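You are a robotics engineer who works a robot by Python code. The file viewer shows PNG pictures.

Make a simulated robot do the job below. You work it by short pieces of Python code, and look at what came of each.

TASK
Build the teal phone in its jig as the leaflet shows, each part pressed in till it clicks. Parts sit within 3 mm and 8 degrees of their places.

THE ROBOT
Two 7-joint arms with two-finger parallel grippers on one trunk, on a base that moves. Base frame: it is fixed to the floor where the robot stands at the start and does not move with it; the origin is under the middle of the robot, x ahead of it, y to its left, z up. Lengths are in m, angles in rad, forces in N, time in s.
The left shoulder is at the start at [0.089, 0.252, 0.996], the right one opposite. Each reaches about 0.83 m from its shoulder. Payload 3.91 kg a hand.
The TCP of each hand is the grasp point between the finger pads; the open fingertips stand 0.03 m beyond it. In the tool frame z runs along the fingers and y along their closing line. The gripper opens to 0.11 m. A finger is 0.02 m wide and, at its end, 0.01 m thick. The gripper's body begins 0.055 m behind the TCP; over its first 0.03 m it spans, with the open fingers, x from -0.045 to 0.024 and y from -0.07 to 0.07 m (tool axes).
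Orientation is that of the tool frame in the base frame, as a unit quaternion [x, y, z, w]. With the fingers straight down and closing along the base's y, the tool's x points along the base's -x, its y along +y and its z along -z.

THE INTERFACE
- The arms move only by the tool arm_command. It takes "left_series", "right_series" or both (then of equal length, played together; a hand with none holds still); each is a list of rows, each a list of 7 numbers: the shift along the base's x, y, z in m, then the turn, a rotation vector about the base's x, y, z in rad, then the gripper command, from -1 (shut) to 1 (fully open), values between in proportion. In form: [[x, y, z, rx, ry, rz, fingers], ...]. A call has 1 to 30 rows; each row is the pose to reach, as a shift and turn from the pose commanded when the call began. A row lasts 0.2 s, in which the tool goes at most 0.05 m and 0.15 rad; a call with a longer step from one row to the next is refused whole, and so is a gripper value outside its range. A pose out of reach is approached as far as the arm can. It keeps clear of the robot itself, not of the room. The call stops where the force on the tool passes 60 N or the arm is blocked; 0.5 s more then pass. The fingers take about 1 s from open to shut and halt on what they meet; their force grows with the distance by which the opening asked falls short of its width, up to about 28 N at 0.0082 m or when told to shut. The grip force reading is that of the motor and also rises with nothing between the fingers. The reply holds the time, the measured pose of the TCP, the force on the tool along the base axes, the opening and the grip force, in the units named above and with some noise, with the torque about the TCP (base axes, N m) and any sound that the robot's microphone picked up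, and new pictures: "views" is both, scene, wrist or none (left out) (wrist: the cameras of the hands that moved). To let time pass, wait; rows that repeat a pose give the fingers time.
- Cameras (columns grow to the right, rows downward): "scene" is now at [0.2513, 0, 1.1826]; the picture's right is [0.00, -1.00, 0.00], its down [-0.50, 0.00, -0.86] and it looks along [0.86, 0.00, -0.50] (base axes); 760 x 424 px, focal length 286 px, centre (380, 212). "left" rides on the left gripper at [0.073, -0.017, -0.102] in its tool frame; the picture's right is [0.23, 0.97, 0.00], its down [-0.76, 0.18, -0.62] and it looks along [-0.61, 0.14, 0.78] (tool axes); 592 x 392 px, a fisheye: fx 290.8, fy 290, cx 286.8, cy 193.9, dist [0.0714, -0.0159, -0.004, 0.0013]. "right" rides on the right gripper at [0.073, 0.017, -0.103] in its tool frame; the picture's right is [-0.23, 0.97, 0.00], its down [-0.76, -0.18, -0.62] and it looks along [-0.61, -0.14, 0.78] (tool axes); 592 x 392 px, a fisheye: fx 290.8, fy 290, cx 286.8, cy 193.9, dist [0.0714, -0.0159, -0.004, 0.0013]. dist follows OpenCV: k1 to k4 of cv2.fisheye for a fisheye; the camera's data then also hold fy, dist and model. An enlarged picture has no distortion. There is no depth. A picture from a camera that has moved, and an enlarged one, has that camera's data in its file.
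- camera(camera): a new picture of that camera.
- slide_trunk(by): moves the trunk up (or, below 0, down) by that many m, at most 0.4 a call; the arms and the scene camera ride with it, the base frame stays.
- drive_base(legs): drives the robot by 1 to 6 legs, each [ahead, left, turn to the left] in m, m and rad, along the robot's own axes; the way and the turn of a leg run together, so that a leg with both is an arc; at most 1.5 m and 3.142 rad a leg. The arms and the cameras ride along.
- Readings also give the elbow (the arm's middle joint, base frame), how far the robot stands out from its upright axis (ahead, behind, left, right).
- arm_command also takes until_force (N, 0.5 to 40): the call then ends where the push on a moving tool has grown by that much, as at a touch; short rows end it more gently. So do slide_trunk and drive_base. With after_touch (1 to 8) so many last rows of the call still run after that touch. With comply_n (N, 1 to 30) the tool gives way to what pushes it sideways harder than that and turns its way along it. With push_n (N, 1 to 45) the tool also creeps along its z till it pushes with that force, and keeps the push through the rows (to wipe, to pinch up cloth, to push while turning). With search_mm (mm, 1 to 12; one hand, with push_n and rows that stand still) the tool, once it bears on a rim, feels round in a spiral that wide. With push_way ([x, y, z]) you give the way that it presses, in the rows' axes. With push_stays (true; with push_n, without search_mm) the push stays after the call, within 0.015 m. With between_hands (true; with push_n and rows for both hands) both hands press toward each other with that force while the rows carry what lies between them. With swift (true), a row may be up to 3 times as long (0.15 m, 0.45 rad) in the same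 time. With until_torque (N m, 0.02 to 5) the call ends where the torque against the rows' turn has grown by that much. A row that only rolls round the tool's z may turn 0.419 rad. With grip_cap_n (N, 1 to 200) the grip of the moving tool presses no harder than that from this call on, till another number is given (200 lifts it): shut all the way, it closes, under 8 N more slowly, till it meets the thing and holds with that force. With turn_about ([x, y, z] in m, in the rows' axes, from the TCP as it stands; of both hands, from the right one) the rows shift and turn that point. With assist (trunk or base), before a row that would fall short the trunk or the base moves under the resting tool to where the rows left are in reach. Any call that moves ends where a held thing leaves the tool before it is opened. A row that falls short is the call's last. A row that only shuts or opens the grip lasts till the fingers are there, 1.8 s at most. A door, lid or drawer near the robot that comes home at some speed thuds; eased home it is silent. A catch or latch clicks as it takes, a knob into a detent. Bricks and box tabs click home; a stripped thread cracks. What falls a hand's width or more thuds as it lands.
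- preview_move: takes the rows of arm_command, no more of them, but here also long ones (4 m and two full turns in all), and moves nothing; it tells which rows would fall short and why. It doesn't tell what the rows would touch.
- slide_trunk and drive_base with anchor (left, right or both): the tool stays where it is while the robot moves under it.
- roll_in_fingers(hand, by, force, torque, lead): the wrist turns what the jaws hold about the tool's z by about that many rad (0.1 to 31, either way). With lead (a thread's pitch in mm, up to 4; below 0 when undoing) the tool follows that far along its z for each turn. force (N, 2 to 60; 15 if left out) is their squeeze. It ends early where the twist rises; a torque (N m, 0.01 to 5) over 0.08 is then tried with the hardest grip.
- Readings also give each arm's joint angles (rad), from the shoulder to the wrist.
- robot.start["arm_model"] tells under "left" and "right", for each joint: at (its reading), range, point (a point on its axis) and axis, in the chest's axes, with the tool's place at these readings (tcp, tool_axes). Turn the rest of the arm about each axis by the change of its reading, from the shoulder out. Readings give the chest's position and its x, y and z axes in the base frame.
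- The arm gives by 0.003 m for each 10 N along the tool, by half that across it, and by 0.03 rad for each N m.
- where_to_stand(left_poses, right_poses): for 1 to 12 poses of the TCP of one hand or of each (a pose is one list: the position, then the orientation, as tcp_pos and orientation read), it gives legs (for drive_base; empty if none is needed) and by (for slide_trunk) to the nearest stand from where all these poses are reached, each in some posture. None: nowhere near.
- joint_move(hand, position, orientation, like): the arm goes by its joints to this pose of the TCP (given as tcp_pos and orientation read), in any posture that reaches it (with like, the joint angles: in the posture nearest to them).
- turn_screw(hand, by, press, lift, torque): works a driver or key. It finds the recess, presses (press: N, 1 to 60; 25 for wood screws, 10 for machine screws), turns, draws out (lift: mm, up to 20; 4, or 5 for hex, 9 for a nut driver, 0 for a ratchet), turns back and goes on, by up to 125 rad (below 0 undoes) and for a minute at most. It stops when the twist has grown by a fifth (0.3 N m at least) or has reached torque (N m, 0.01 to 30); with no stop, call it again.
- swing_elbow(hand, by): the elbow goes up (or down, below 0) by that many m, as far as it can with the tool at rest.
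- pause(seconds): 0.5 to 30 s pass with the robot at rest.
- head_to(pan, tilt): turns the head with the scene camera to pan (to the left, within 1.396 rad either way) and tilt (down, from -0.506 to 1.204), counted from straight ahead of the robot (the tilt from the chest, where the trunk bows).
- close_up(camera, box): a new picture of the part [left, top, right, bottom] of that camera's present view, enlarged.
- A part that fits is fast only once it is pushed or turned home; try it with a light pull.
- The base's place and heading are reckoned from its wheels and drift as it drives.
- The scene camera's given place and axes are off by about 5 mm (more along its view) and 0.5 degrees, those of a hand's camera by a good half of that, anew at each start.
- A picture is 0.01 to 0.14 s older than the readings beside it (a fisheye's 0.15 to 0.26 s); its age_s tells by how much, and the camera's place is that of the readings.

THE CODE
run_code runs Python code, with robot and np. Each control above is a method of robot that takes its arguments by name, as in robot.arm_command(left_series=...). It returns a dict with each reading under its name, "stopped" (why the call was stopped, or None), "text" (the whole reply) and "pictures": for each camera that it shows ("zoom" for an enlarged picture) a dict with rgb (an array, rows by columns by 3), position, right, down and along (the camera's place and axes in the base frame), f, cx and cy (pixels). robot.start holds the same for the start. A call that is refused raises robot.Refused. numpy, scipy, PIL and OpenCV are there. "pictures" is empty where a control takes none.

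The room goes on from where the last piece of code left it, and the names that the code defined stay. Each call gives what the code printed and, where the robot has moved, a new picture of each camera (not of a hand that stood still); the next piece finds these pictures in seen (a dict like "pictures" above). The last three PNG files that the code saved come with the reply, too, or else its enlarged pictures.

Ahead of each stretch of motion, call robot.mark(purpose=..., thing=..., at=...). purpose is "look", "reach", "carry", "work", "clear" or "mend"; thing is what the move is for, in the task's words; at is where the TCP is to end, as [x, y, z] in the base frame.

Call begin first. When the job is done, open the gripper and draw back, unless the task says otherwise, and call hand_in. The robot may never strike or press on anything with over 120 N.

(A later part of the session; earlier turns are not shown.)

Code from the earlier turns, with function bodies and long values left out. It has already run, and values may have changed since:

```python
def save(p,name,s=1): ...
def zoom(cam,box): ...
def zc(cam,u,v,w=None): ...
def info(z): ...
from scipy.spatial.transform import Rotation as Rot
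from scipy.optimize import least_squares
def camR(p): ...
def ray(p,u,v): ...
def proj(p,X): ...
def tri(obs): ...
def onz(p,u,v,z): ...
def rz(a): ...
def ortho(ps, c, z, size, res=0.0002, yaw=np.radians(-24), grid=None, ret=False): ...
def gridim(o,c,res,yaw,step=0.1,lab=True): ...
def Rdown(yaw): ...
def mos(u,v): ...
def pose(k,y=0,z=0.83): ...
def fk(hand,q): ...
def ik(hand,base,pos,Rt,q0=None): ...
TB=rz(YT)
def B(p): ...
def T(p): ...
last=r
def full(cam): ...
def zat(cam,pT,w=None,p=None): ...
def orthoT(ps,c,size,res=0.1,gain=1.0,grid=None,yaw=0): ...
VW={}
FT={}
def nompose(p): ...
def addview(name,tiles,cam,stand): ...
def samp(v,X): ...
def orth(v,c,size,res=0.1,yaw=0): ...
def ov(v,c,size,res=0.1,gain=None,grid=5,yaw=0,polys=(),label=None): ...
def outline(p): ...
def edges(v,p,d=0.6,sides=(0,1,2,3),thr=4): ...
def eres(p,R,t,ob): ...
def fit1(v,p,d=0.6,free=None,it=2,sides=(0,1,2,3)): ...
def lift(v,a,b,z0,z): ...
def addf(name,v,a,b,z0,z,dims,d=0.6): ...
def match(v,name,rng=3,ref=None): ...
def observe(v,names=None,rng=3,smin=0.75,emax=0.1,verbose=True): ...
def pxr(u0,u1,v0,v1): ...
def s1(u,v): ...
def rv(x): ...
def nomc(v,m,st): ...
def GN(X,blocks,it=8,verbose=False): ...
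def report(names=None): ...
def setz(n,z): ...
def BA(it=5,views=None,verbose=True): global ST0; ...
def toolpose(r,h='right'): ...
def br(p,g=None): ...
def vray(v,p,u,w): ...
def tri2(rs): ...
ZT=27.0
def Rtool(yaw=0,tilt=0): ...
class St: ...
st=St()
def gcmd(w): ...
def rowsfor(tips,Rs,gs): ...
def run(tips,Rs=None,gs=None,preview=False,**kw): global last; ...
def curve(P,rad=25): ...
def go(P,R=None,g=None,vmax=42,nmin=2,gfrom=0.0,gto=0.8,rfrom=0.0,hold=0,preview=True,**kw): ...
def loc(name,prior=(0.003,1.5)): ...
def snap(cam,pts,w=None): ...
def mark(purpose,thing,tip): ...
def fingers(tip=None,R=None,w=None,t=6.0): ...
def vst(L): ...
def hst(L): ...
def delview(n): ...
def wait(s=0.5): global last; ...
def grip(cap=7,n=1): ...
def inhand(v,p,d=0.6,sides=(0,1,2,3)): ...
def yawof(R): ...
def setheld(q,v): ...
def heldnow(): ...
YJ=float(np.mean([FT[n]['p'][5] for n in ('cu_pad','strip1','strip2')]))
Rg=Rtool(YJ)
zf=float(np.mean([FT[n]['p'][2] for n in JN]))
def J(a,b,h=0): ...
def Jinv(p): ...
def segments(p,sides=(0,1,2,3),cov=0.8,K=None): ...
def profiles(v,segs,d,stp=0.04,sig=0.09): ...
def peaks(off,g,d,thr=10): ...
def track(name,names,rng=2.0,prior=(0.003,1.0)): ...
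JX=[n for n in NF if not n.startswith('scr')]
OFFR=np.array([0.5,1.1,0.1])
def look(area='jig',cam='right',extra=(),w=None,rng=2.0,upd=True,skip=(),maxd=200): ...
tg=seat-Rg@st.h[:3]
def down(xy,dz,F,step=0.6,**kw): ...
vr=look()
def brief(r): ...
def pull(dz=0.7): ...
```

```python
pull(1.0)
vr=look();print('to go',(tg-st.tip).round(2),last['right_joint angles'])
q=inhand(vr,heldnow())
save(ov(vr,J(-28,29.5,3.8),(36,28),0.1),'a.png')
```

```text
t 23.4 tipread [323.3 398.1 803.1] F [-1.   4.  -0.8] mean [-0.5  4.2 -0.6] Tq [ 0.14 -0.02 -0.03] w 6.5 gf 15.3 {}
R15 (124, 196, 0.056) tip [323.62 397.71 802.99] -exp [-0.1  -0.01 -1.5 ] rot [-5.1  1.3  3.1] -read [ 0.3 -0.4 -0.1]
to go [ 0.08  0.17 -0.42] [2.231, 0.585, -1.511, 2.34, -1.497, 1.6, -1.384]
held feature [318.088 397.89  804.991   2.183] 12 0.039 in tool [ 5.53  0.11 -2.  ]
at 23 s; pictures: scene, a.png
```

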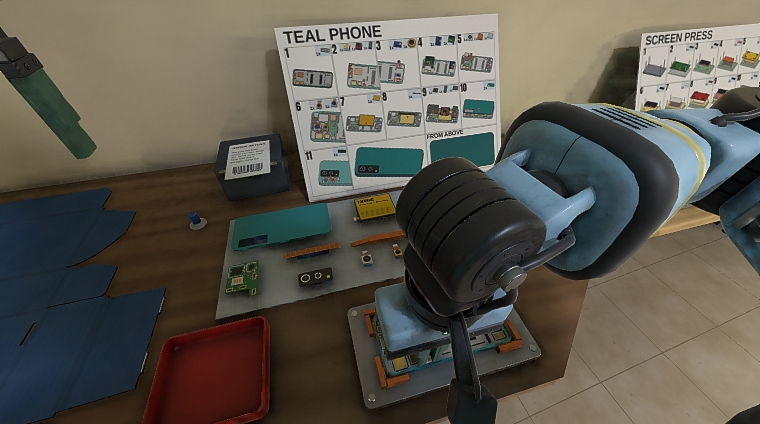

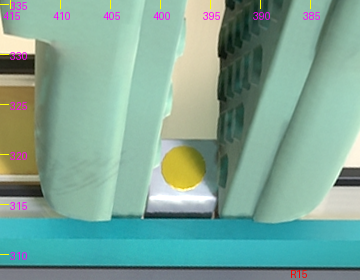

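```python
def pull(dz=3.0,F=2.0):
    p0=st.tip.copy();n=int(np.ceil(dz/0.7));return run([p0+[0,0,dz*(i+1)/n] for i in range(n)]+[p0+[0,0,dz]],until_force=F)
pull(2.0)
vr=look();print('to go',(tg-st.tip).round(2),last['right_joint angles'])
q=inhand(vr,heldnow())
save(ov(vr,J(-28,29.5,3.8),(36,28),0.1),'a.png')
```

```text
t 24.4 tipread [324.8 396.2 805. ] F [-0.7  4.   0.1] mean  Tq [ 0.12 -0.01 -0.06] w 6.5 gf 15.0 {}
R16 (78, 196, 0.051) tip [323.87 397.43 805.82] -exp [ 0.25 -0.27  0.83] rot [ 7.9 -0.6  0.5] -read [-0.9  1.2  0.8]
to go [-0.17  0.45 -3.24] [2.234, 0.583, -1.506, 2.339, -1.489, 1.604, -1.384]
held feature [318.348 397.605 807.817   2.191] 12 0.041 in tool [ 5.52  0.12 -2.  ]
at 24 s; pictures: scene, a.png
```

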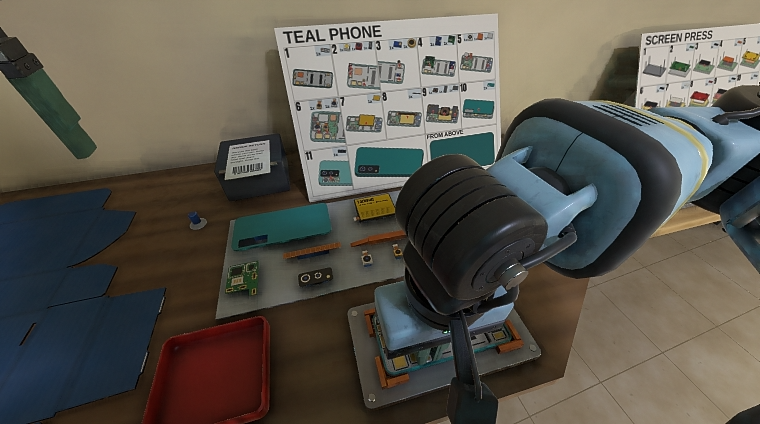

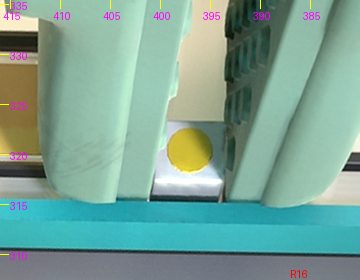

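```python
A=ov(vr,J(0,0,4),(200,110),0.2,grid=10,polys=[outline(FT[n]['p']) for n in JX])
down(st.tip[:2]+[-0.15,0.7],5.0,4.0,step=0.8)
wait()
vr=look();print('to go',(tg-st.tip).round(2),last['right_joint angles'])
save(vst([A,ov(vr,J(0,0,4),(200,110),0.2,grid=10,polys=[outline(FT[n]['p']) for n in JX])]),'a.png')
```

```text
t 26.0 tipread [322.8 396.4 801.8] F [0.  0.2 1.6] mean  Tq [-0.02  0.01  0.01] w 6.5 gf 15.1 {}
t 26.5 tipread [322.7 396.4 801.8] F [-0.3  0.2  2.9] mean [ 0.5 -0.2  2.8] Tq [-0.01  0.01  0.  ] w 6.5 gf 14.7 {}
R17 (116, 196, 0.06) tip [323.76 397.88 802.64] -exp [ 0.04 -0.25  1.83] rot [-5.2 -0.5 -0.9] -read [1.  1.5 0.8]
to go [-0.07 -0.   -0.07] [2.229, 0.578, -1.513, 2.339, -1.499, 1.606, -1.379]
at 27 s; pictures: scene, right, a.png
```

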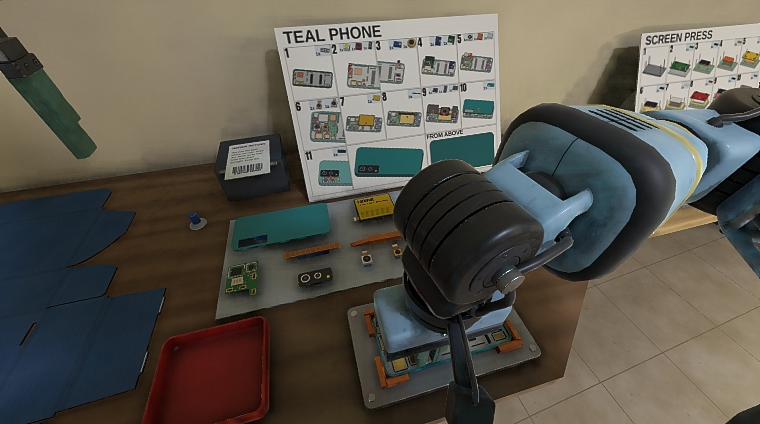

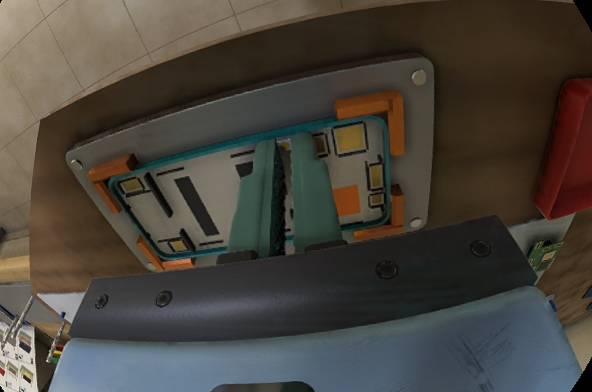

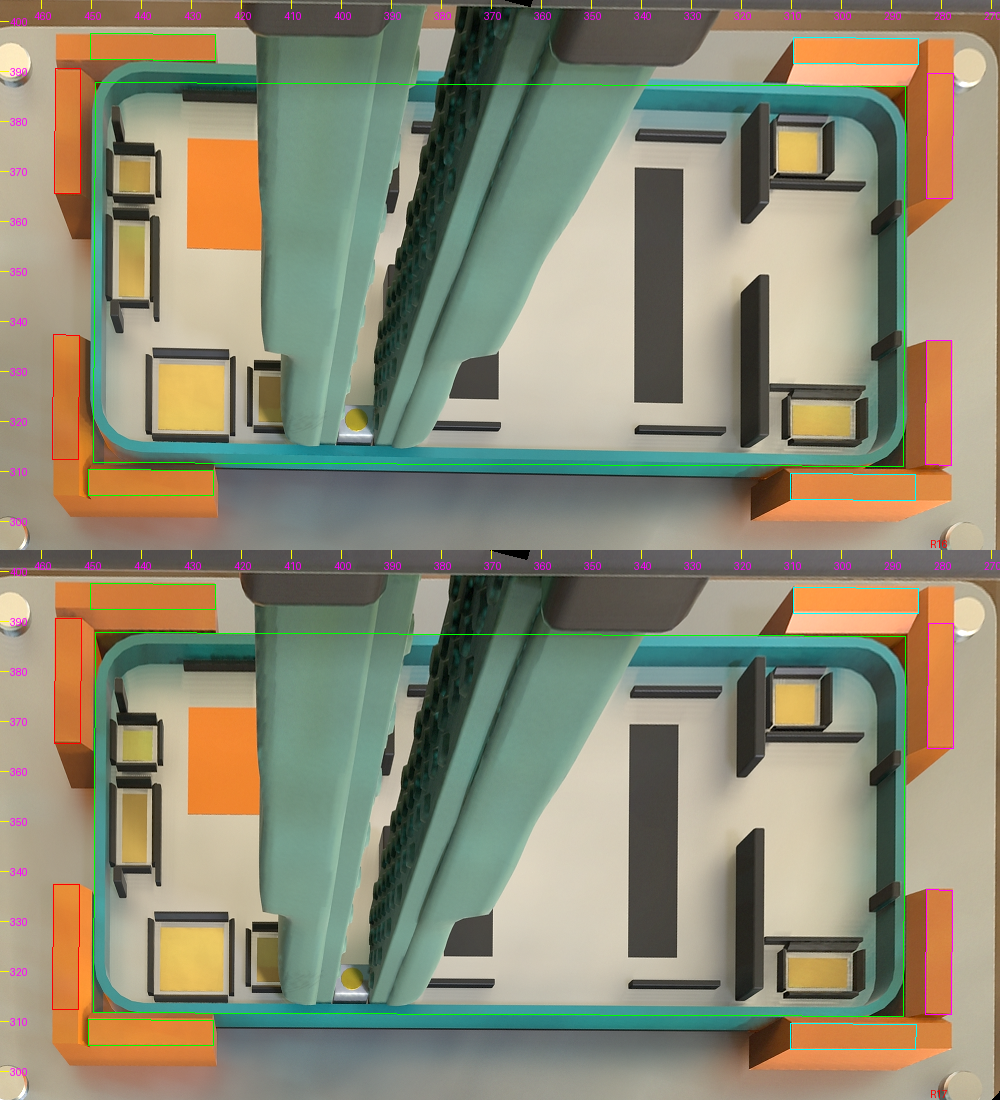

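```python
def multifit(p,views,d=0.4,sides=(0,1,2,3),cov=0.8,sg=None,it=2):
    p=np.array(p,float);sg=np.array(sg or [2,2,2,1,1,0.05])[:len(p)];p0=p.copy()
    for k in range(it):
        obs=[]
        for v in views:
            V=VW[v];sgm=segments(p,sides,cov);off,g=profiles(V,sgm,d+0.4);o=peaks(off,g,d if k==0 else 0.25,6)
            ob=[np.r_[s[0],(s[3]+x*s[4]-V['t'])@V['R']] for s,x in zip(sgm,o) if np.isfinite(x)]
            if ob: obs.append((V,np.array(ob)))
        s=least_squares(lambda x:np.concatenate([eres(x,V['R'],V['t'],ob)/0.05 for V,ob in obs]+[(x-p0)/sg]),p,loss='cauchy');p=s.x
    print(p.round(3),len(s.fun),round(np.median(np.abs(s.fun))*0.05,3));return p
def box(p,h): q=np.array(p,float);q[2]-=h;return [outline(p),outline(q)]
PT={}
vv=['R5','R7','S0','S1','R0']
print({n:FT[n]['p'].round(2) for n in ('fcam_d','ear_g','motor_d','jack_l','bot_l','con_s')})
PT['fcam']=multifit([482.7,88.7,799.6,3.95,3.95,-0.006],vv)
PT['ear']=multifit([483,125.75,799.45,7.95,3.45,-0.007],vv)
PT['jack']=multifit([507.3,207.9,791.75,3.95,6.95,-0.007],vv+['R1'])
m=FT['motor_d']['p'];PT['motor']=np.r_[m[:2],m[2]-0.5,5.0]
save(vst([hst([ov(v,PT[n][:3]+[-1,0,0],(22,24),0.06,polys=box(PT[n],h)) for n,h in (('fcam',3.3),('ear',3.2),('motor',2.8),('jack',4.5))]) for v in ('R5','S1')]),'a.png')
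```

```text
{'fcam_d': array([482.76,  88.72, 801.02,   0.81]), 'ear_g': array([482.98, 125.72, 799.56,   6.48,   2.28,  -0.01]), 'motor_d': array([483.17, 162.71, 799.54,   3.4 ]), 'jack_l': array([507.32, 203.18, 791.76,   3.12,   1.61,  -0.01]), 'bot_l': array([541.44, 138.88, 788.35,   1.58,  22.06,  -0.28]), 'con_s': array([518.34, 293.  , 788.18,   5.7 ,   2.69,  -0.04])}
[482.881  88.696 799.427   3.824   3.999  -0.006] 46 0.011
[483.064 125.637 799.438   7.807   3.499  -0.006] 46 0.011
[507.286 207.684 791.624   3.963   6.872  -0.006] 54 0.017
at 27 s; pictures: a.png
```

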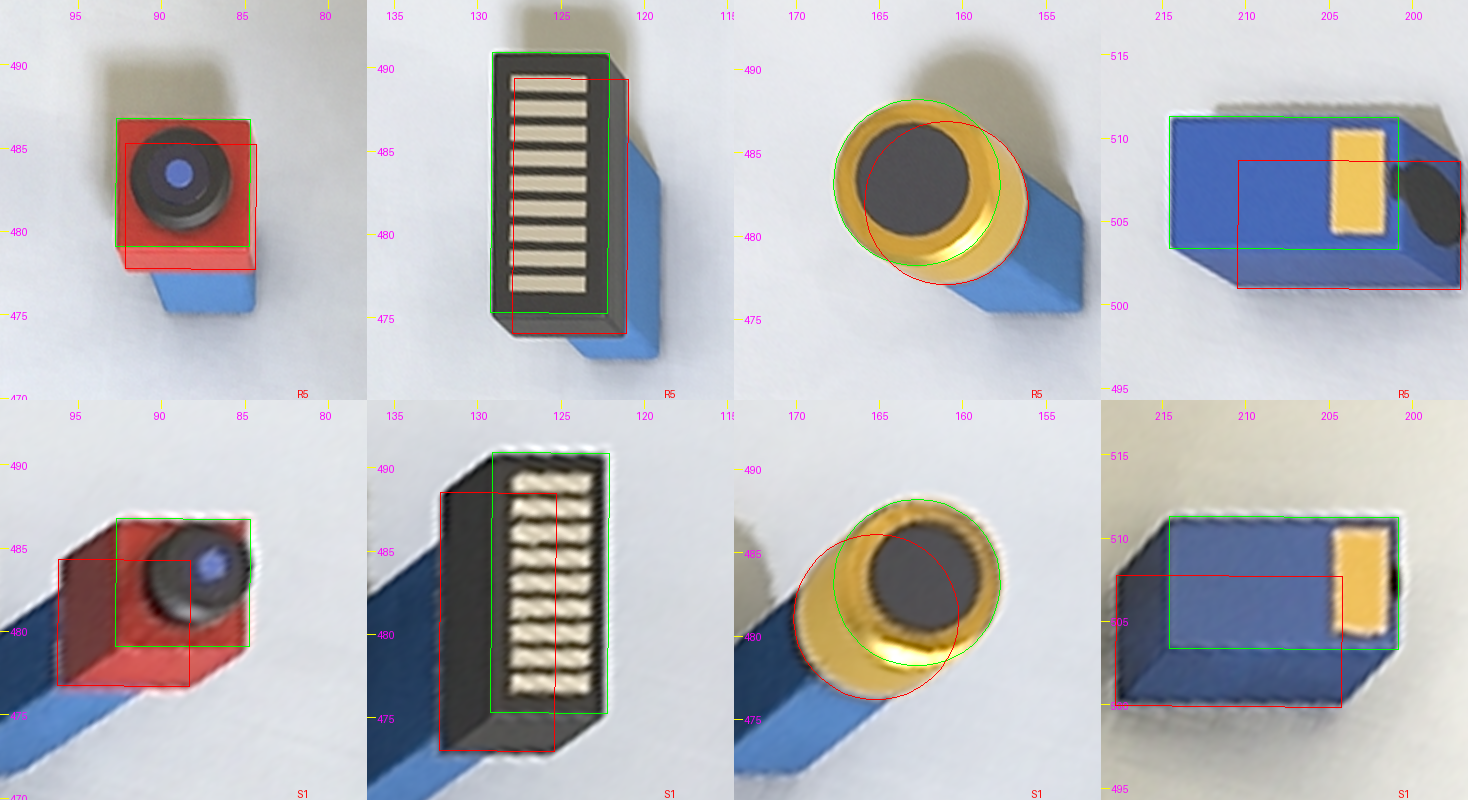

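```python
vv=['R5','R7','S0','S3','R0']
for n,p in dict(st_big=[587.6,152.6,796.15,22,8.35,-.005],st_mid=[587.55,94.7,796.15,12.7,7.4,-.005],st_r1=[582.2,49.2,796.15,3.85,10.9,-.005],st_r2=[538.5,49.3,796.15,3.85,10.9,-.005]).items():
    FT[n]=dict(p=multifit(p,vv,0.5),ref='S3')
PT['cu']=multifit([538.2,80.4,789.4,6,7,0.55],vv,0.8)
FT['cu_t']=dict(p=PT['cu'],ref='S0')
FT['rim_in']=dict(p=multifit(np.r_[J(0,0,3.95),36,79,YJ],['R1','S1','S0','L0','R11'],0.4,cov=0.72),ref='R1',cov=0.72,jig=True);print(Jinv(FT['rim_in']['p']))
for n in JX: FT[n]['jig']=False
def release(w,thing):
    mark('clear',thing,st.tip);return run([st.tip],gs=[w])
release(11.5,'flash')
fc=FT['fcam_d']['p'];Rg=Rtool(-np.pi/2-0.006);g0=np.r_[fc[:2],798.15]-Rg@np.array([8.5,0,0])
mark('reach','front camera',g0)
go([st.tip+[0,0,40],g0+[0,0,45],g0+[0,0,1.2]],R=Rg,g=16,gfrom=0.25,rfrom=0.12,hold=3)
vr=look('mat');print('to go',(g0-st.tip).round(2))
save(ov(vr,st.tip,(40,36),0.1,polys=fingers()+box(PT['fcam'],3.3)),'a.png')
```

```text
[587.932 152.194 795.915  22.009   8.361  -0.005] 52 0.019
[587.972  94.216 795.898  12.704   7.417  -0.007] 38 0.017
[582.593  48.575 795.981   3.828  10.886  -0.007] 23 0.024
[538.697  48.955 796.194   3.795  10.953  -0.009] 40 0.045
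[538.041  80.529 789.656   5.989   6.805   0.554] 37 0.02
[349.295 368.332 803.981  35.959  78.959  -0.005] 150 0.014
[-0.0045 -0.0679  3.9632]
t 27.1 tipread [322.7 396.4 801.3] F [-0.2  0.5  1.4] mean [0.  0.  2.1] Tq [0.   0.02 0.03] w 11.1 gf 0.1 {}
t 31.6 tipread [482.   81.2 798.8] F [-0.5  0.3  0.6] mean [-0.5  0.2 -0.2] Tq [ 0.01 -0.01  0.  ] w 14.1 gf 0.1 {}
R18 (47, 136, 0.026) tip [481.91  80.4  798.62] -exp [-0.79  0.17 -0.73] rot [-0.   2.4  3.8] -read [-0.1 -0.8 -0.2]
to go [ 0.79 -0.17 -0.47]
at 32 s; pictures: scene, right, a.png
```

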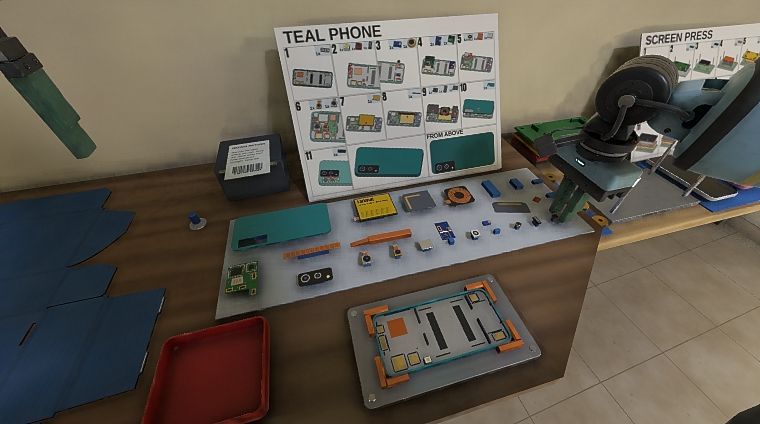

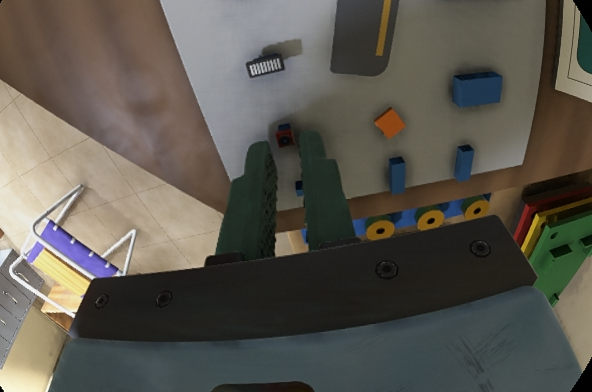

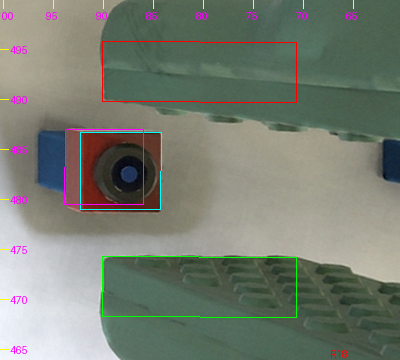

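```python
def trim(tg,k=0.8,hold=2,**kw):
    d=np.array(tg,float)-st.tip
    r=run([st.tip+k*d]*(1+hold),**kw);st.tip=np.array(tg,float);return r
trim(g0)
vr=look('mat');print('to go',(g0-st.tip).round(2))
FT['p_flash']['gone']=True
vs=look('jig','scene')
save(hst([ov(vr,st.tip,(40,36),0.1,polys=fingers()),ov(vs,J(-25,35,4.5),(50,36),0.1,polys=[outline(np.r_[J(-31.27,29.5,4.5),3,3.5,YJ])])]),'a.png')
```

```text
t 32.4 tipread [481.9  80.  796.9] F [ 0.1 -0.2  0.6] mean [ 0.3 -0.1  0.1] Tq [ 0.02 -0.01 -0.02] w 14.1 gf 0.0 {}
R19 (49, 136, 0.031) tip [482.78  80.08 797.35] -exp [ 0.07 -0.14 -0.8 ] rot [ 0.1 -0.4  0.4] -read [0.9 0.  0.4]
to go [-0.07  0.14  0.8 ]
S20 (120, 122, 0.021)
at 32 s; pictures: scene, a.png
```

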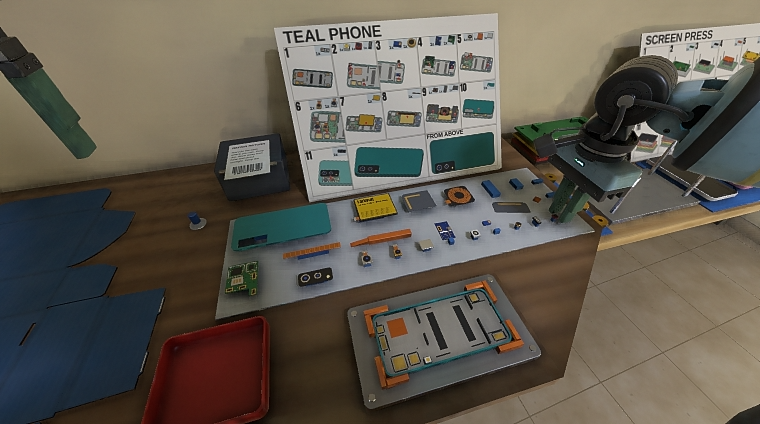

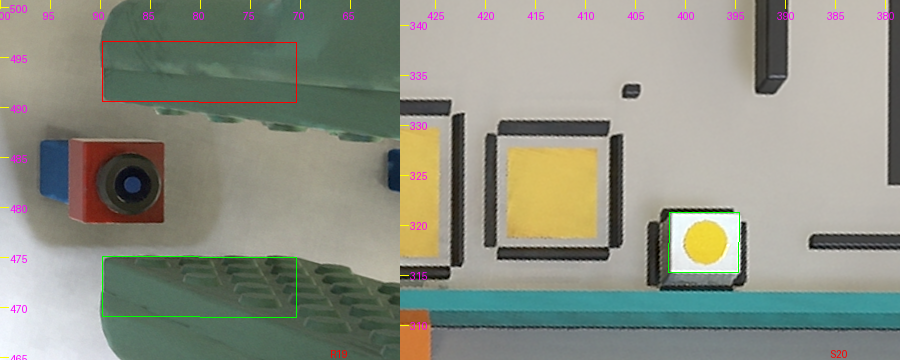

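```python
FT['flash_in']=dict(p=np.r_[J(-31.27,29.44,4.57),2.18],ref='S3',jig=True)
print(last['right_joint angles'])
trim(np.r_[st.tip[:2],g0[2]],k=0.9)
vr=look('mat');print('to go',(g0-st.tip).round(2),last['right_joint angles'])
save(ov(vr,st.tip,(40,36),0.2,polys=fingers()),'a.png')
```

```text
[2.182, 1.197, -1.492, 1.74, -1.564, 1.632, -1.038]
t 33.1 tipread [480.5  79.9 798.9] F [1.3 0.3 0.7] mean [0.2 0.2 0.1] Tq [-0.01 -0.02  0.01] w 14.1 gf 0.1 {}
R21 (47, 136, 0.021) tip [482.31  80.19 799.04] -exp [-0.47  0.11  0.89] rot [-1.   0.6  0.5] -read [1.8 0.3 0.1]
to go [ 0.39  0.03 -0.89] [2.183, 1.197, -1.491, 1.74, -1.564, 1.635, -1.037]
at 33 s; pictures: scene, a.png
```

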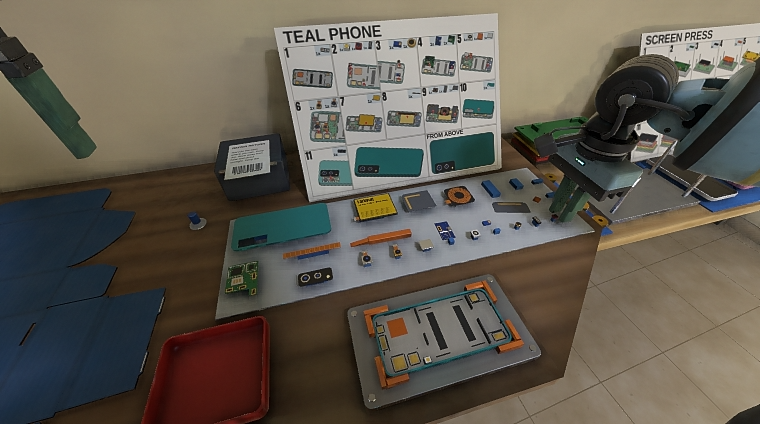

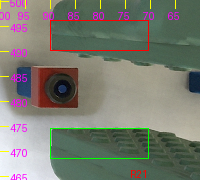

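```python
wait()
vr=look('mat');print('to go',(g0-st.tip).round(2),last['right_joint angles'])
save(ov(vr,st.tip,(40,36),0.2,polys=fingers()),'a.png')
```

```text
t 33.6 tipread [480.5  79.9 798.8] F [ 0.4 -0.  -0.9] mean [ 0.   0.2 -0. ] Tq [0.02 0.02 0.01] w 14.1 gf 0.1 {}
R22 (47, 136, 0.031) tip [482.33  80.2  798.92] -exp [ 0.02  0.   -0.12] rot [ 0.4 -0.7 -0.1] -read [1.8 0.3 0.1]
to go [ 0.38  0.02 -0.77] [2.183, 1.197, -1.491, 1.74, -1.564, 1.635, -1.037]
at 34 s; pictures: scene, a.png
```

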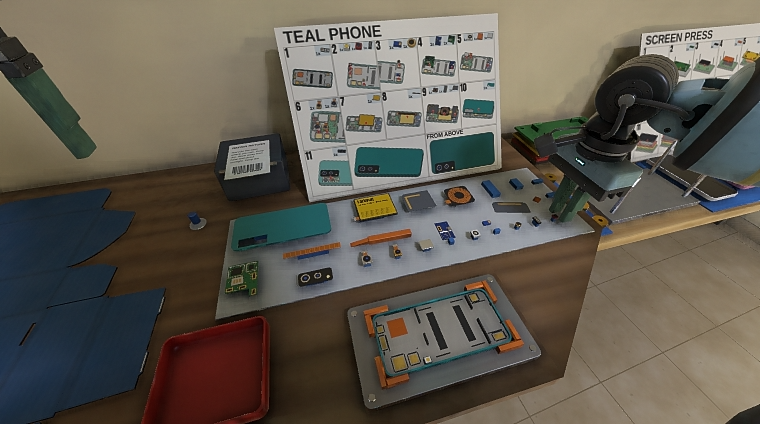

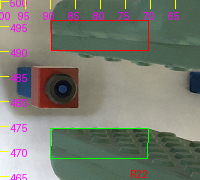

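```python
run([st.tip+[0,0,-0.4]]*3)
vr=look('mat');print('to go',(g0-st.tip).round(2),last['right_joint angles'])
save(ov(vr,st.tip,(40,36),0.2,polys=fingers()),'a.png')
```

```text
t 34.3 tipread [481.6  80.3 797.6] F [-0.1 -0.2 -0.4] mean [-0.  -0.3  0.2] Tq [ 0.02  0.01 -0.01] w 14.1 gf 0.1 {}
R23 (47, 136, 0.024) tip [482.4   80.24 797.9 ] -exp [ 0.07  0.04 -0.62] rot [ 0.5 -0.1  0.4] -read [ 0.8 -0.   0.3]
to go [ 0.3  -0.02  0.25] [2.182, 1.197, -1.492, 1.74, -1.564, 1.632, -1.037]
at 34 s; pictures: scene, a.png
```

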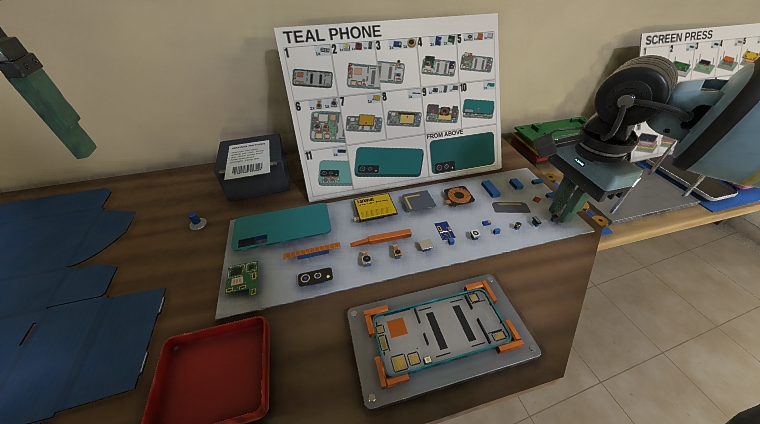

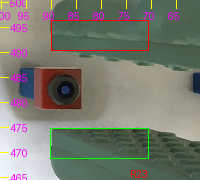

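```python
grip(7,2)
vr=look('mat',skip=('fcam_d',));q=inhand(vr,FT['fcam_d']['p']);setheld(q,vr);FT['fcam_d']['gone']=True
A=ov(vr,st.tip,(40,36),0.1,polys=fingers())
assert 6.5<last['right_grip_width']*1000<8.5
seat=FT['p_fcam']['p'][:3]+[0,0,4.85];Rg=Rtool(-np.pi/2+YJ);tg=seat-Rg@st.h[:3];print(Jinv(tg))
mark('carry','front camera',tg)
go([st.tip+[0,0,35],tg+[0,0,35],tg+[0,0,5.0]],R=Rg,hold=3,vmax=45)
vr=look(skip=('p_fcam',));print('to go',(tg-st.tip).round(2));q=inhand(vr,heldnow())
save(hst([A,ov(vr,J(19,70,3),(40,36),0.07,polys=fingers()+[outline(FT['p_fcam']['p'])])]),'a.png')
```

```text
t 35.3 tipread [481.6  80.3 797.6] F [0.3 0.5 0.9] mean [ 0.1 -0.   0.2] Tq [0.01 0.02 0.01] w 7.0 gf 22.7 {}
R24 (35, 124, 0.027) tip [482.35  80.19 797.63] -exp [-0.05 -0.05 -0.27] rot [ 0.7 -1.4  0.1] -read [ 0.7 -0.1  0. ]
held feature [482.472  88.731 801.016   0.796] 12 0.014 in tool [ 8.54  0.11 -3.38]
[18.8721 64.8956  1.4725]
t 39.2 tipread [369.5 434.1 807.9] F [ 0.6 -0.2  0.2] mean [ 0.1 -0.  -0. ] Tq [ 0.    0.   -0.02] w 7.0 gf 21.7 {}
R25 (53, 126, 0.039) tip [369.2  433.7  808.54] -exp [0.65 0.52 2.05] rot [ 0.1  0.5 -4.8] -read [-0.3 -0.4  0.6]
to go [-0.65 -0.52 -7.05]
held feature [369.417 442.216 811.922   0.812] 12 0.019 in tool [ 8.52  0.12 -3.38]
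at 39 s; pictures: scene, right, a.png
```

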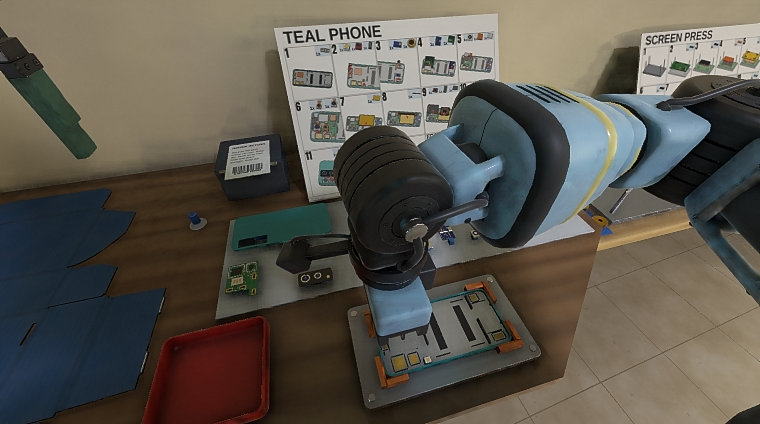

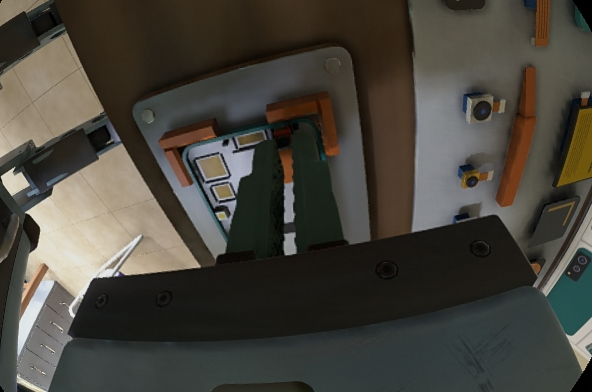

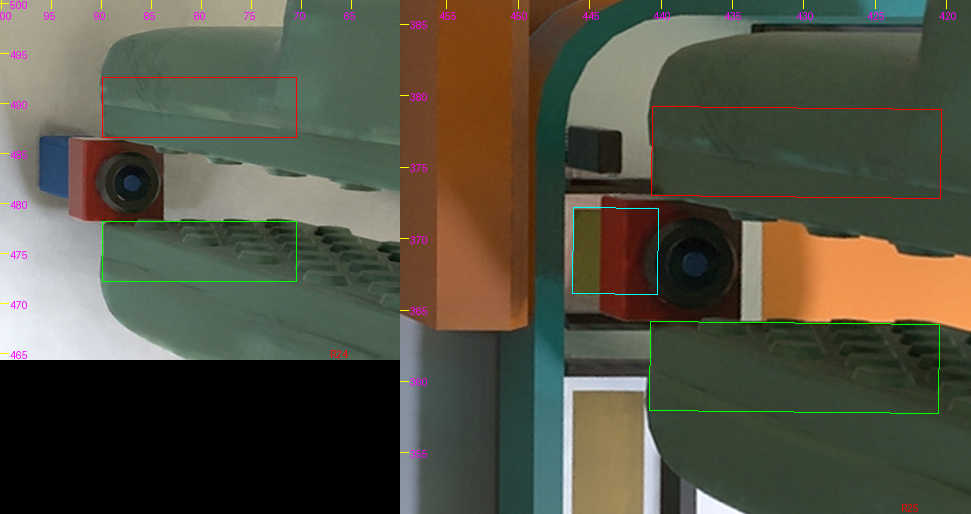

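```python
def Rkeep(Rg,tol=0.008):
    return st.R if np.linalg.norm(Rot.from_matrix(Rg@st.R.T).as_rotvec())<tol else Rg
def near(seat,h,skip=(),Rg_=None,area='jig'):
    global vr,tg
    R=Rkeep(Rg if Rg_ is None else Rg_);tg=seat-R@st.h[:3]
    go([tg+[0,0,h]],R=R,hold=2,nmin=2)
    vr=look(area,skip=skip);tg=seat-st.R@st.h[:3];print('to go',(tg-st.tip).round(2));return tg-st.tip
e=near(seat,2.6,('p_fcam',))
save(ov(vr,J(19,70,3),(40,36),0.1,polys=fingers()+[outline(FT['p_fcam']['p'])]),'a.png')
```

```text
t 40.1 tipread [367.3 432.1 803.6] F [-0.3  0.7  0.4] mean [0.1 0.1 0.1] Tq [ 0.03 -0.02  0.  ] w 7.0 gf 21.7 {}
R26 (55, 126, 0.042) tip [368.08 432.94 803.81] -exp [-0.44 -0.25 -0.28] rot [ 1.3 -0.5 -0.3] -read [0.8 0.8 0.2]
to go [ 0.44  0.25 -2.33]
at 40 s; pictures: scene, right, a.png
```

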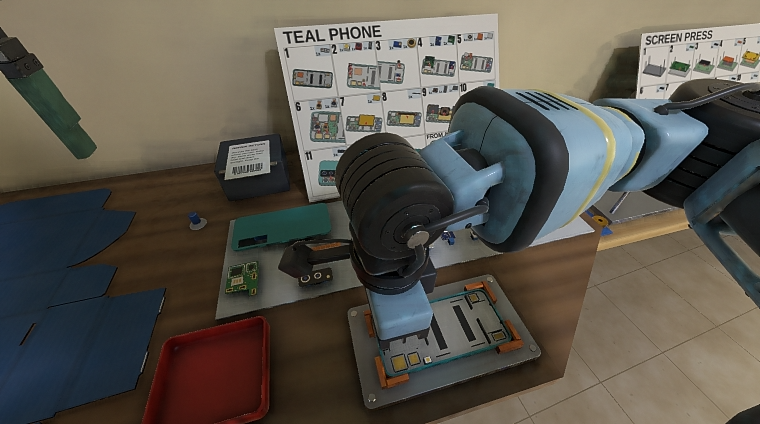

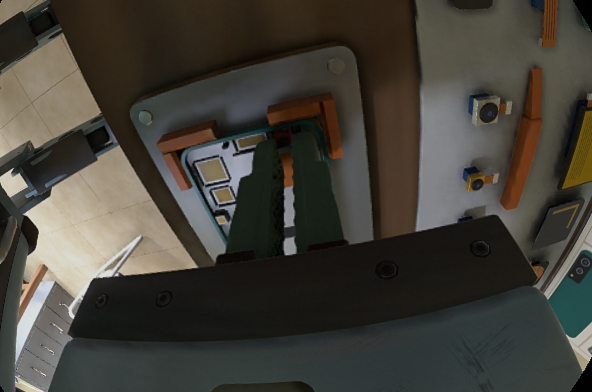

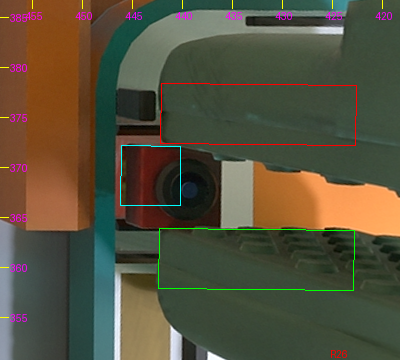

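```python
def press(e,thing,F=5,extra=3.5,k=0.5,skip=(),step=0.7):
    global vr
    mark('work',thing,st.tip+e)
    r=down(st.tip[:2]+k*np.array(e[:2]),-e[2]+extra,F,step=step)
    vr=look(skip=skip);print('to go',(tg-st.tip).round(2),'tipJ',Jinv(st.tip).round(2));return r
r=press(e,'front camera',skip=('p_fcam',));q=inhand(vr,heldnow())
save(ov(vr,J(19,70,3),(40,36),0.1,polys=fingers()+[outline(np.r_[J(19,73.45,3.3),4,4,YJ])]),'a.png')
```

```text
t 41.5 tipread [368.9 434.3 801.1] F [ 0.2 -0.5  1.8] mean  Tq [ 0.01  0.   -0.02] w 7.0 gf 22.4 {'stopped': 'stopped in row 5 (right hand): the force on the tool changed by as much as was asked'}
R27 (53, 126, 0.045) tip [368.91 433.29 802.39] -exp [-0.83 -1.81  1.08] rot [-1.1  2.6  2.6] -read [-0.  -1.   1.3]
to go [-0.4  -0.11 -0.92] tipJ [19.23 65.01  2.38]
held feature [369.081 441.877 805.773   0.809] 12 0.011 in tool [ 8.59  0.09 -3.38]
at 42 s; pictures: scene, a.png
```

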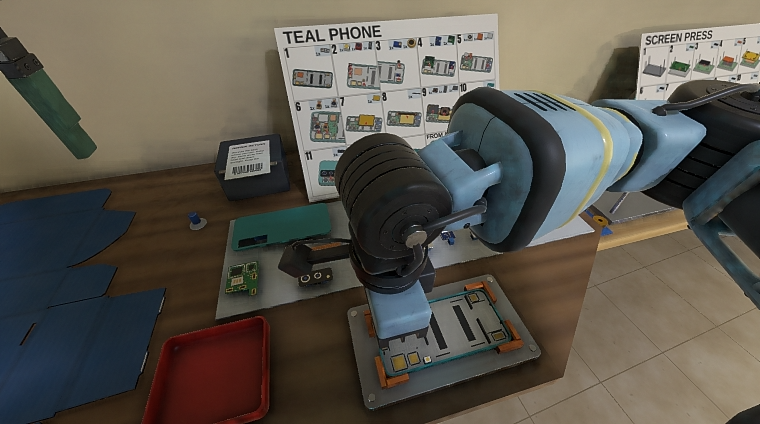

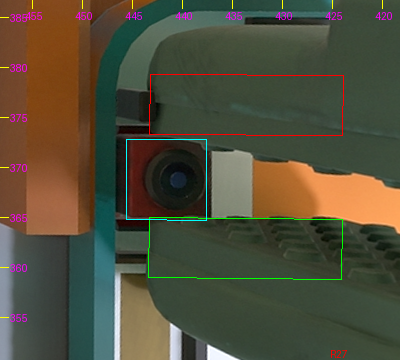

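```python
e=tg-st.tip
r=press(e,'front camera',F=7,k=0.8,skip=('p_fcam',),step=0.6);q=inhand(vr,heldnow())
save(ov(vr,J(19,70,3),(30,30),0.06,polys=fingers()+[outline(np.r_[J(19,73.45,3.3),4,4,YJ])]),'a.png')
```

```text
t 43.5 tipread [368.5 432.7 802.3] F [-0.2  0.8  1.6] mean  Tq [ 0.01 -0.03  0.01] w 7.0 gf 21.7 {'stopped': 'stopped in row 7 (right hand): the force on the tool changed by as much as was asked'}
R28 (54, 126, 0.042) tip [368.43 433.04 802.57] -exp [-0.01  1.38 -1.02] rot [ 1.4 -2.1 -2.1] -read [-0.   0.3  0.3]
to go [ 0.08  0.15 -1.09] tipJ [18.75 64.75  2.55]
held feature [368.645 441.607 805.962   0.787] 12 0.019 in tool [ 8.58  0.12 -3.38]
at 43 s; pictures: scene, a.png
```

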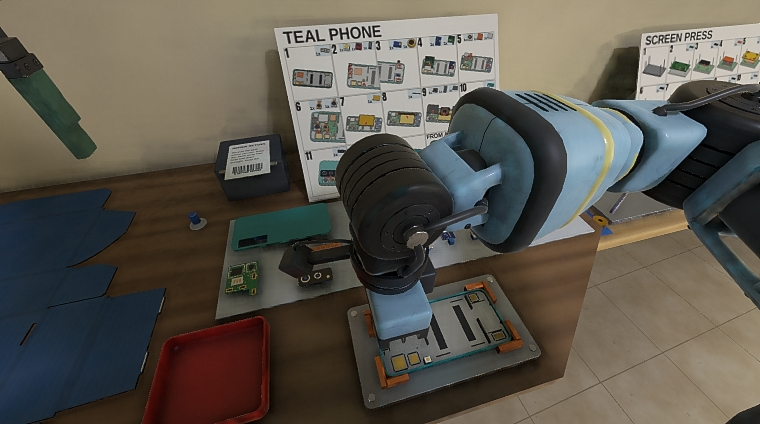

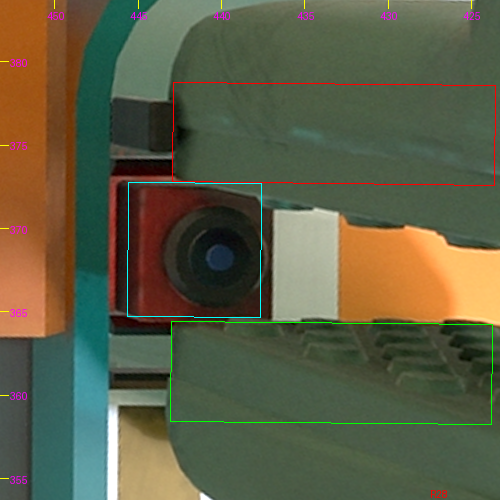

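```python
def tap(xy,ztop,thing,F=6,openw=None,clear=2.5,extra=3.0,skip=(),R=None,gw=0,zc_=None):
    global vr
    mark('work',thing,np.r_[xy[:2],ztop])
    if openw: run([st.tip],gs=[openw])
    zc2=zc_ or ztop+clear;p0=st.tip.copy();up=np.r_[p0[:2],max(zc2,p0[2])];d=np.linalg.norm(np.array(xy[:2])-p0[:2])
    n=int(max(2,np.ceil(np.sqrt(d/2.5)),np.ceil(abs(st.g-gw)/22)+1));u=np.arange(1,n+1)/n;u=3*u*u-2*u**3
    tips=([up] if up[2]>p0[2]+0.3 else [])+[up+(np.r_[xy[:2],zc2]-up)*x for x in u]
    gs=[st.g]*(len(tips)-n+1)+[gw]*(n-1)
    run(tips+tips[-1:],gs=gs+[gw])
    r=down(None,zc2-ztop+extra,F,step=0.9)
    vr=look(skip=skip);print('tipJ',Jinv(st.tip).round(2));return r
r=tap(J(19,64.8),zf+4.85+0.5,'front camera',openw=12,skip=('p_fcam',),clear=3)
save(ov(vr,J(19,70,3),(30,30),0.06,polys=fingers()+[outline(np.r_[J(19,73.45,3.3),4,4,YJ])]),'a.png')
```

```text
t 43.8 tipread [368.5 432.7 801.9] F [ 0.4 -0.2  1.6] mean [ 0.1 -0.2  1.7] Tq [-0.01  0.01  0.  ] w 12.2 gf 0.3 {}
t 45.1 tipread [369.7 433.1 806.6] F [-0.7  0.3 -1. ] mean  Tq [-0.04 -0.03  0.  ] w 0.0 gf 0.0 {}
t 47.0 tipread [369.8 433.4 804.9] F [-0.1  0.4  1.5] mean  Tq [-0.01  0.03  0.  ] w 0.0 gf 0.0 {'stopped': 'stopped in row 7 (right hand): the force on the tool changed by as much as was asked', 'heard': 'snap'}
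R29 (54, 126, 0.036) tip [369.37 433.73 805.36] -exp [ 0.59  0.38 -1.3 ] rot [ 0.4  1.7 -0.7] -read [-0.4  0.3  0.5]
tipJ [19.69 65.45  5.35]
at 47 s; pictures: scene, right, a.png
```

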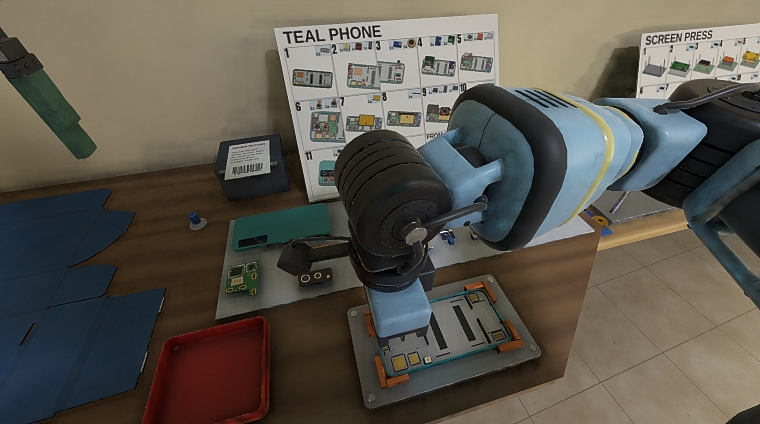

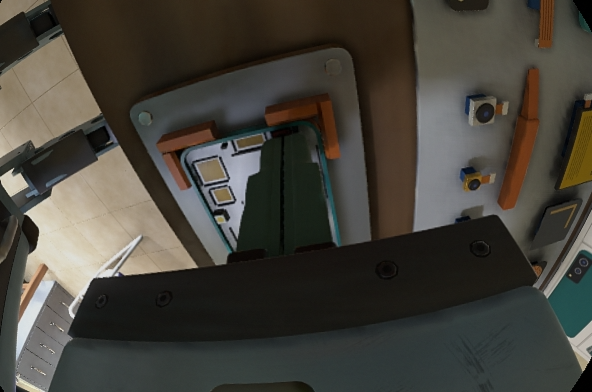

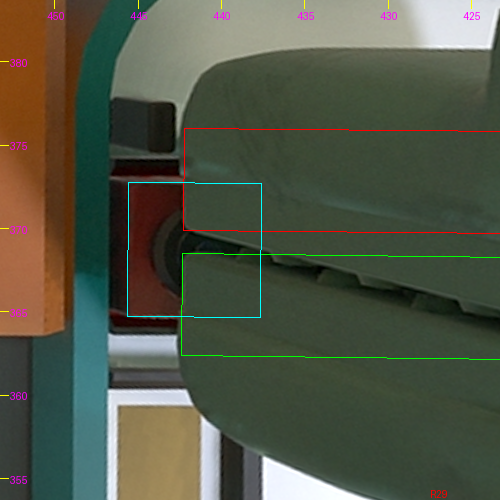

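```python
FT['p_fcam']['gone']=True
def fine(get,tol,area='mat',skip=(),n=4):
    # get() -> wanted tip; tol per tool-independent table axis
    global vr
    for i in range(n):
        e=get()-st.tip
        if (np.abs(e)<=tol).all(): break
        c=np.where(np.abs(e)>0.6*np.array(tol),np.sign(e)*np.maximum(np.abs(e)*0.5,np.abs(e)-0.35),0)
        run([st.tip+c]*3);vr=look(area,skip=skip)
    e=get()-st.tip;print('to go',e.round(2));return e
def reach(thing,g0,Rg,w,tol,up=38,over=1.0,skip=(),via=None):
    global vr
    mark('reach',thing,g0);zt=max(st.tip[2],g0[2])+up
    go([np.r_[st.tip[:2],zt]]+(via or [])+[np.r_[g0[:2],zt],g0+[0,0,over]],R=Rg,g=w,gfrom=0.25,gto=0.26+min(0.45,abs(w-st.g)/150),rfrom=0.1,hold=3)
    vr=look('mat',skip=skip)
    if tol is not None: return fine(lambda:g0,tol,skip=skip)
ea=FT['ear_g']['p'];Rg=Rtool(-0.007);g0=np.r_[ea[:2],798.5]
reach('earpiece',g0,Rg,14,[0.9,0.5,0.3])
vs=look('jig','scene')
save(hst([ov(vr,st.tip,(40,36),0.1,polys=fingers()+box(PT['ear'],3.2)),ov(vs,J(15,65,3.3),(40,36),0.1,polys=[outline(np.r_[J(19,73.45,3.3),4,4,YJ])])]),'a.png')
```

```text
t 51.5 tipread [484.3 125.7 800.2] F [ 0.1 -0.5 -0.2] mean [-0.1 -0.5 -0.1] Tq [0.   0.02 0.02] w 13.6 gf 0.1 {}
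R30 (72, 156, 0.047) tip [483.78 125.3  800.33] -exp [ 0.79 -0.42  0.83] rot [ 0.2 -3.3  3.2] -read [-0.6 -0.4  0.1]
t 52.2 tipread [482.8 126.3 797.7] F [ 0.5  0.7 -0.2] mean [-0.3  0.3  0.1] Tq [-0.02  0.01 -0.01] w 13.6 gf 0.1 {}
R31 (70, 156, 0.031) tip [482.83 125.76 798.48] -exp [-0.5   0.25 -0.37] rot [ 0.  -0.9  0.2] -read [ 0.  -0.5  0.8]
to go [ 0.15 -0.04  0.02]
S32 (125, 126, 0.023)
at 52 s; pictures: scene, right, a.png
```

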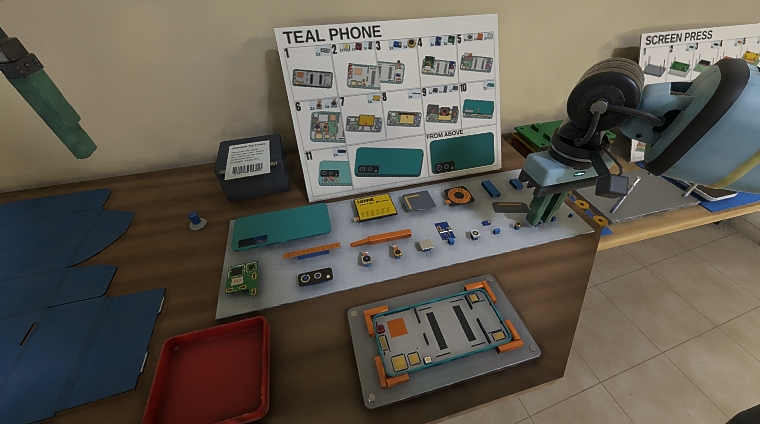

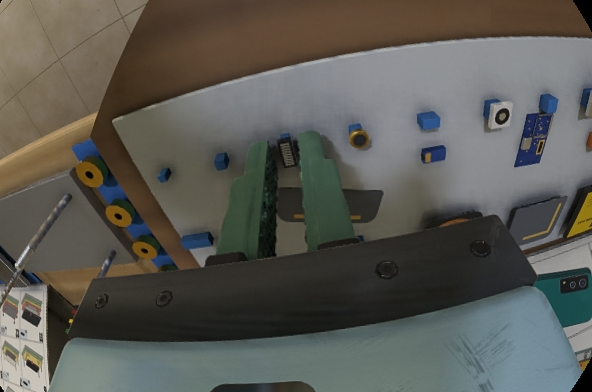

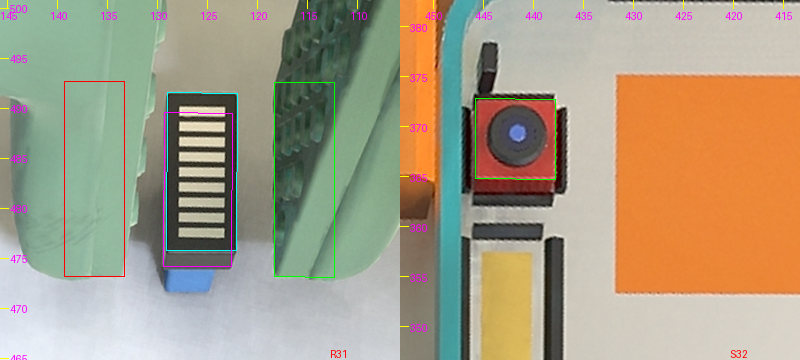

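```python
def pinch(w,cap=8): return run([st.tip]*2,gs=[w]*2,grip_cap_n=cap)
pinch(4.3,7)
vr=look('mat',skip=('ear_g',));q=inhand(vr,FT['ear_g']['p'],0.4);setheld(q,vr);FT['ear_g']['gone']=True
save(ov(vr,st.tip,(30,30),0.07,polys=fingers()+[outline(q)]),'a.png')
```

```text
t 53.5 tipread [482.8 126.2 797.7] F [-0.2  0.5  0.9] mean [-0.1  0.   0. ] Tq [ 0.    0.   -0.06] w 6.4 gf 6.9 {}
R33 (61, 148, 0.036) tip [482.94 125.68 798.38] -exp [ 0.1  -0.08 -0.09] rot [0.5 0.6 0.1] -read [ 0.1 -0.5  0.7]
held feature [483.082 125.748 799.563   6.475   2.237  -0.01 ] 10 0.056 in tool [-0.15  0.07 -1.18]
at 54 s; pictures: scene, right, a.png
```

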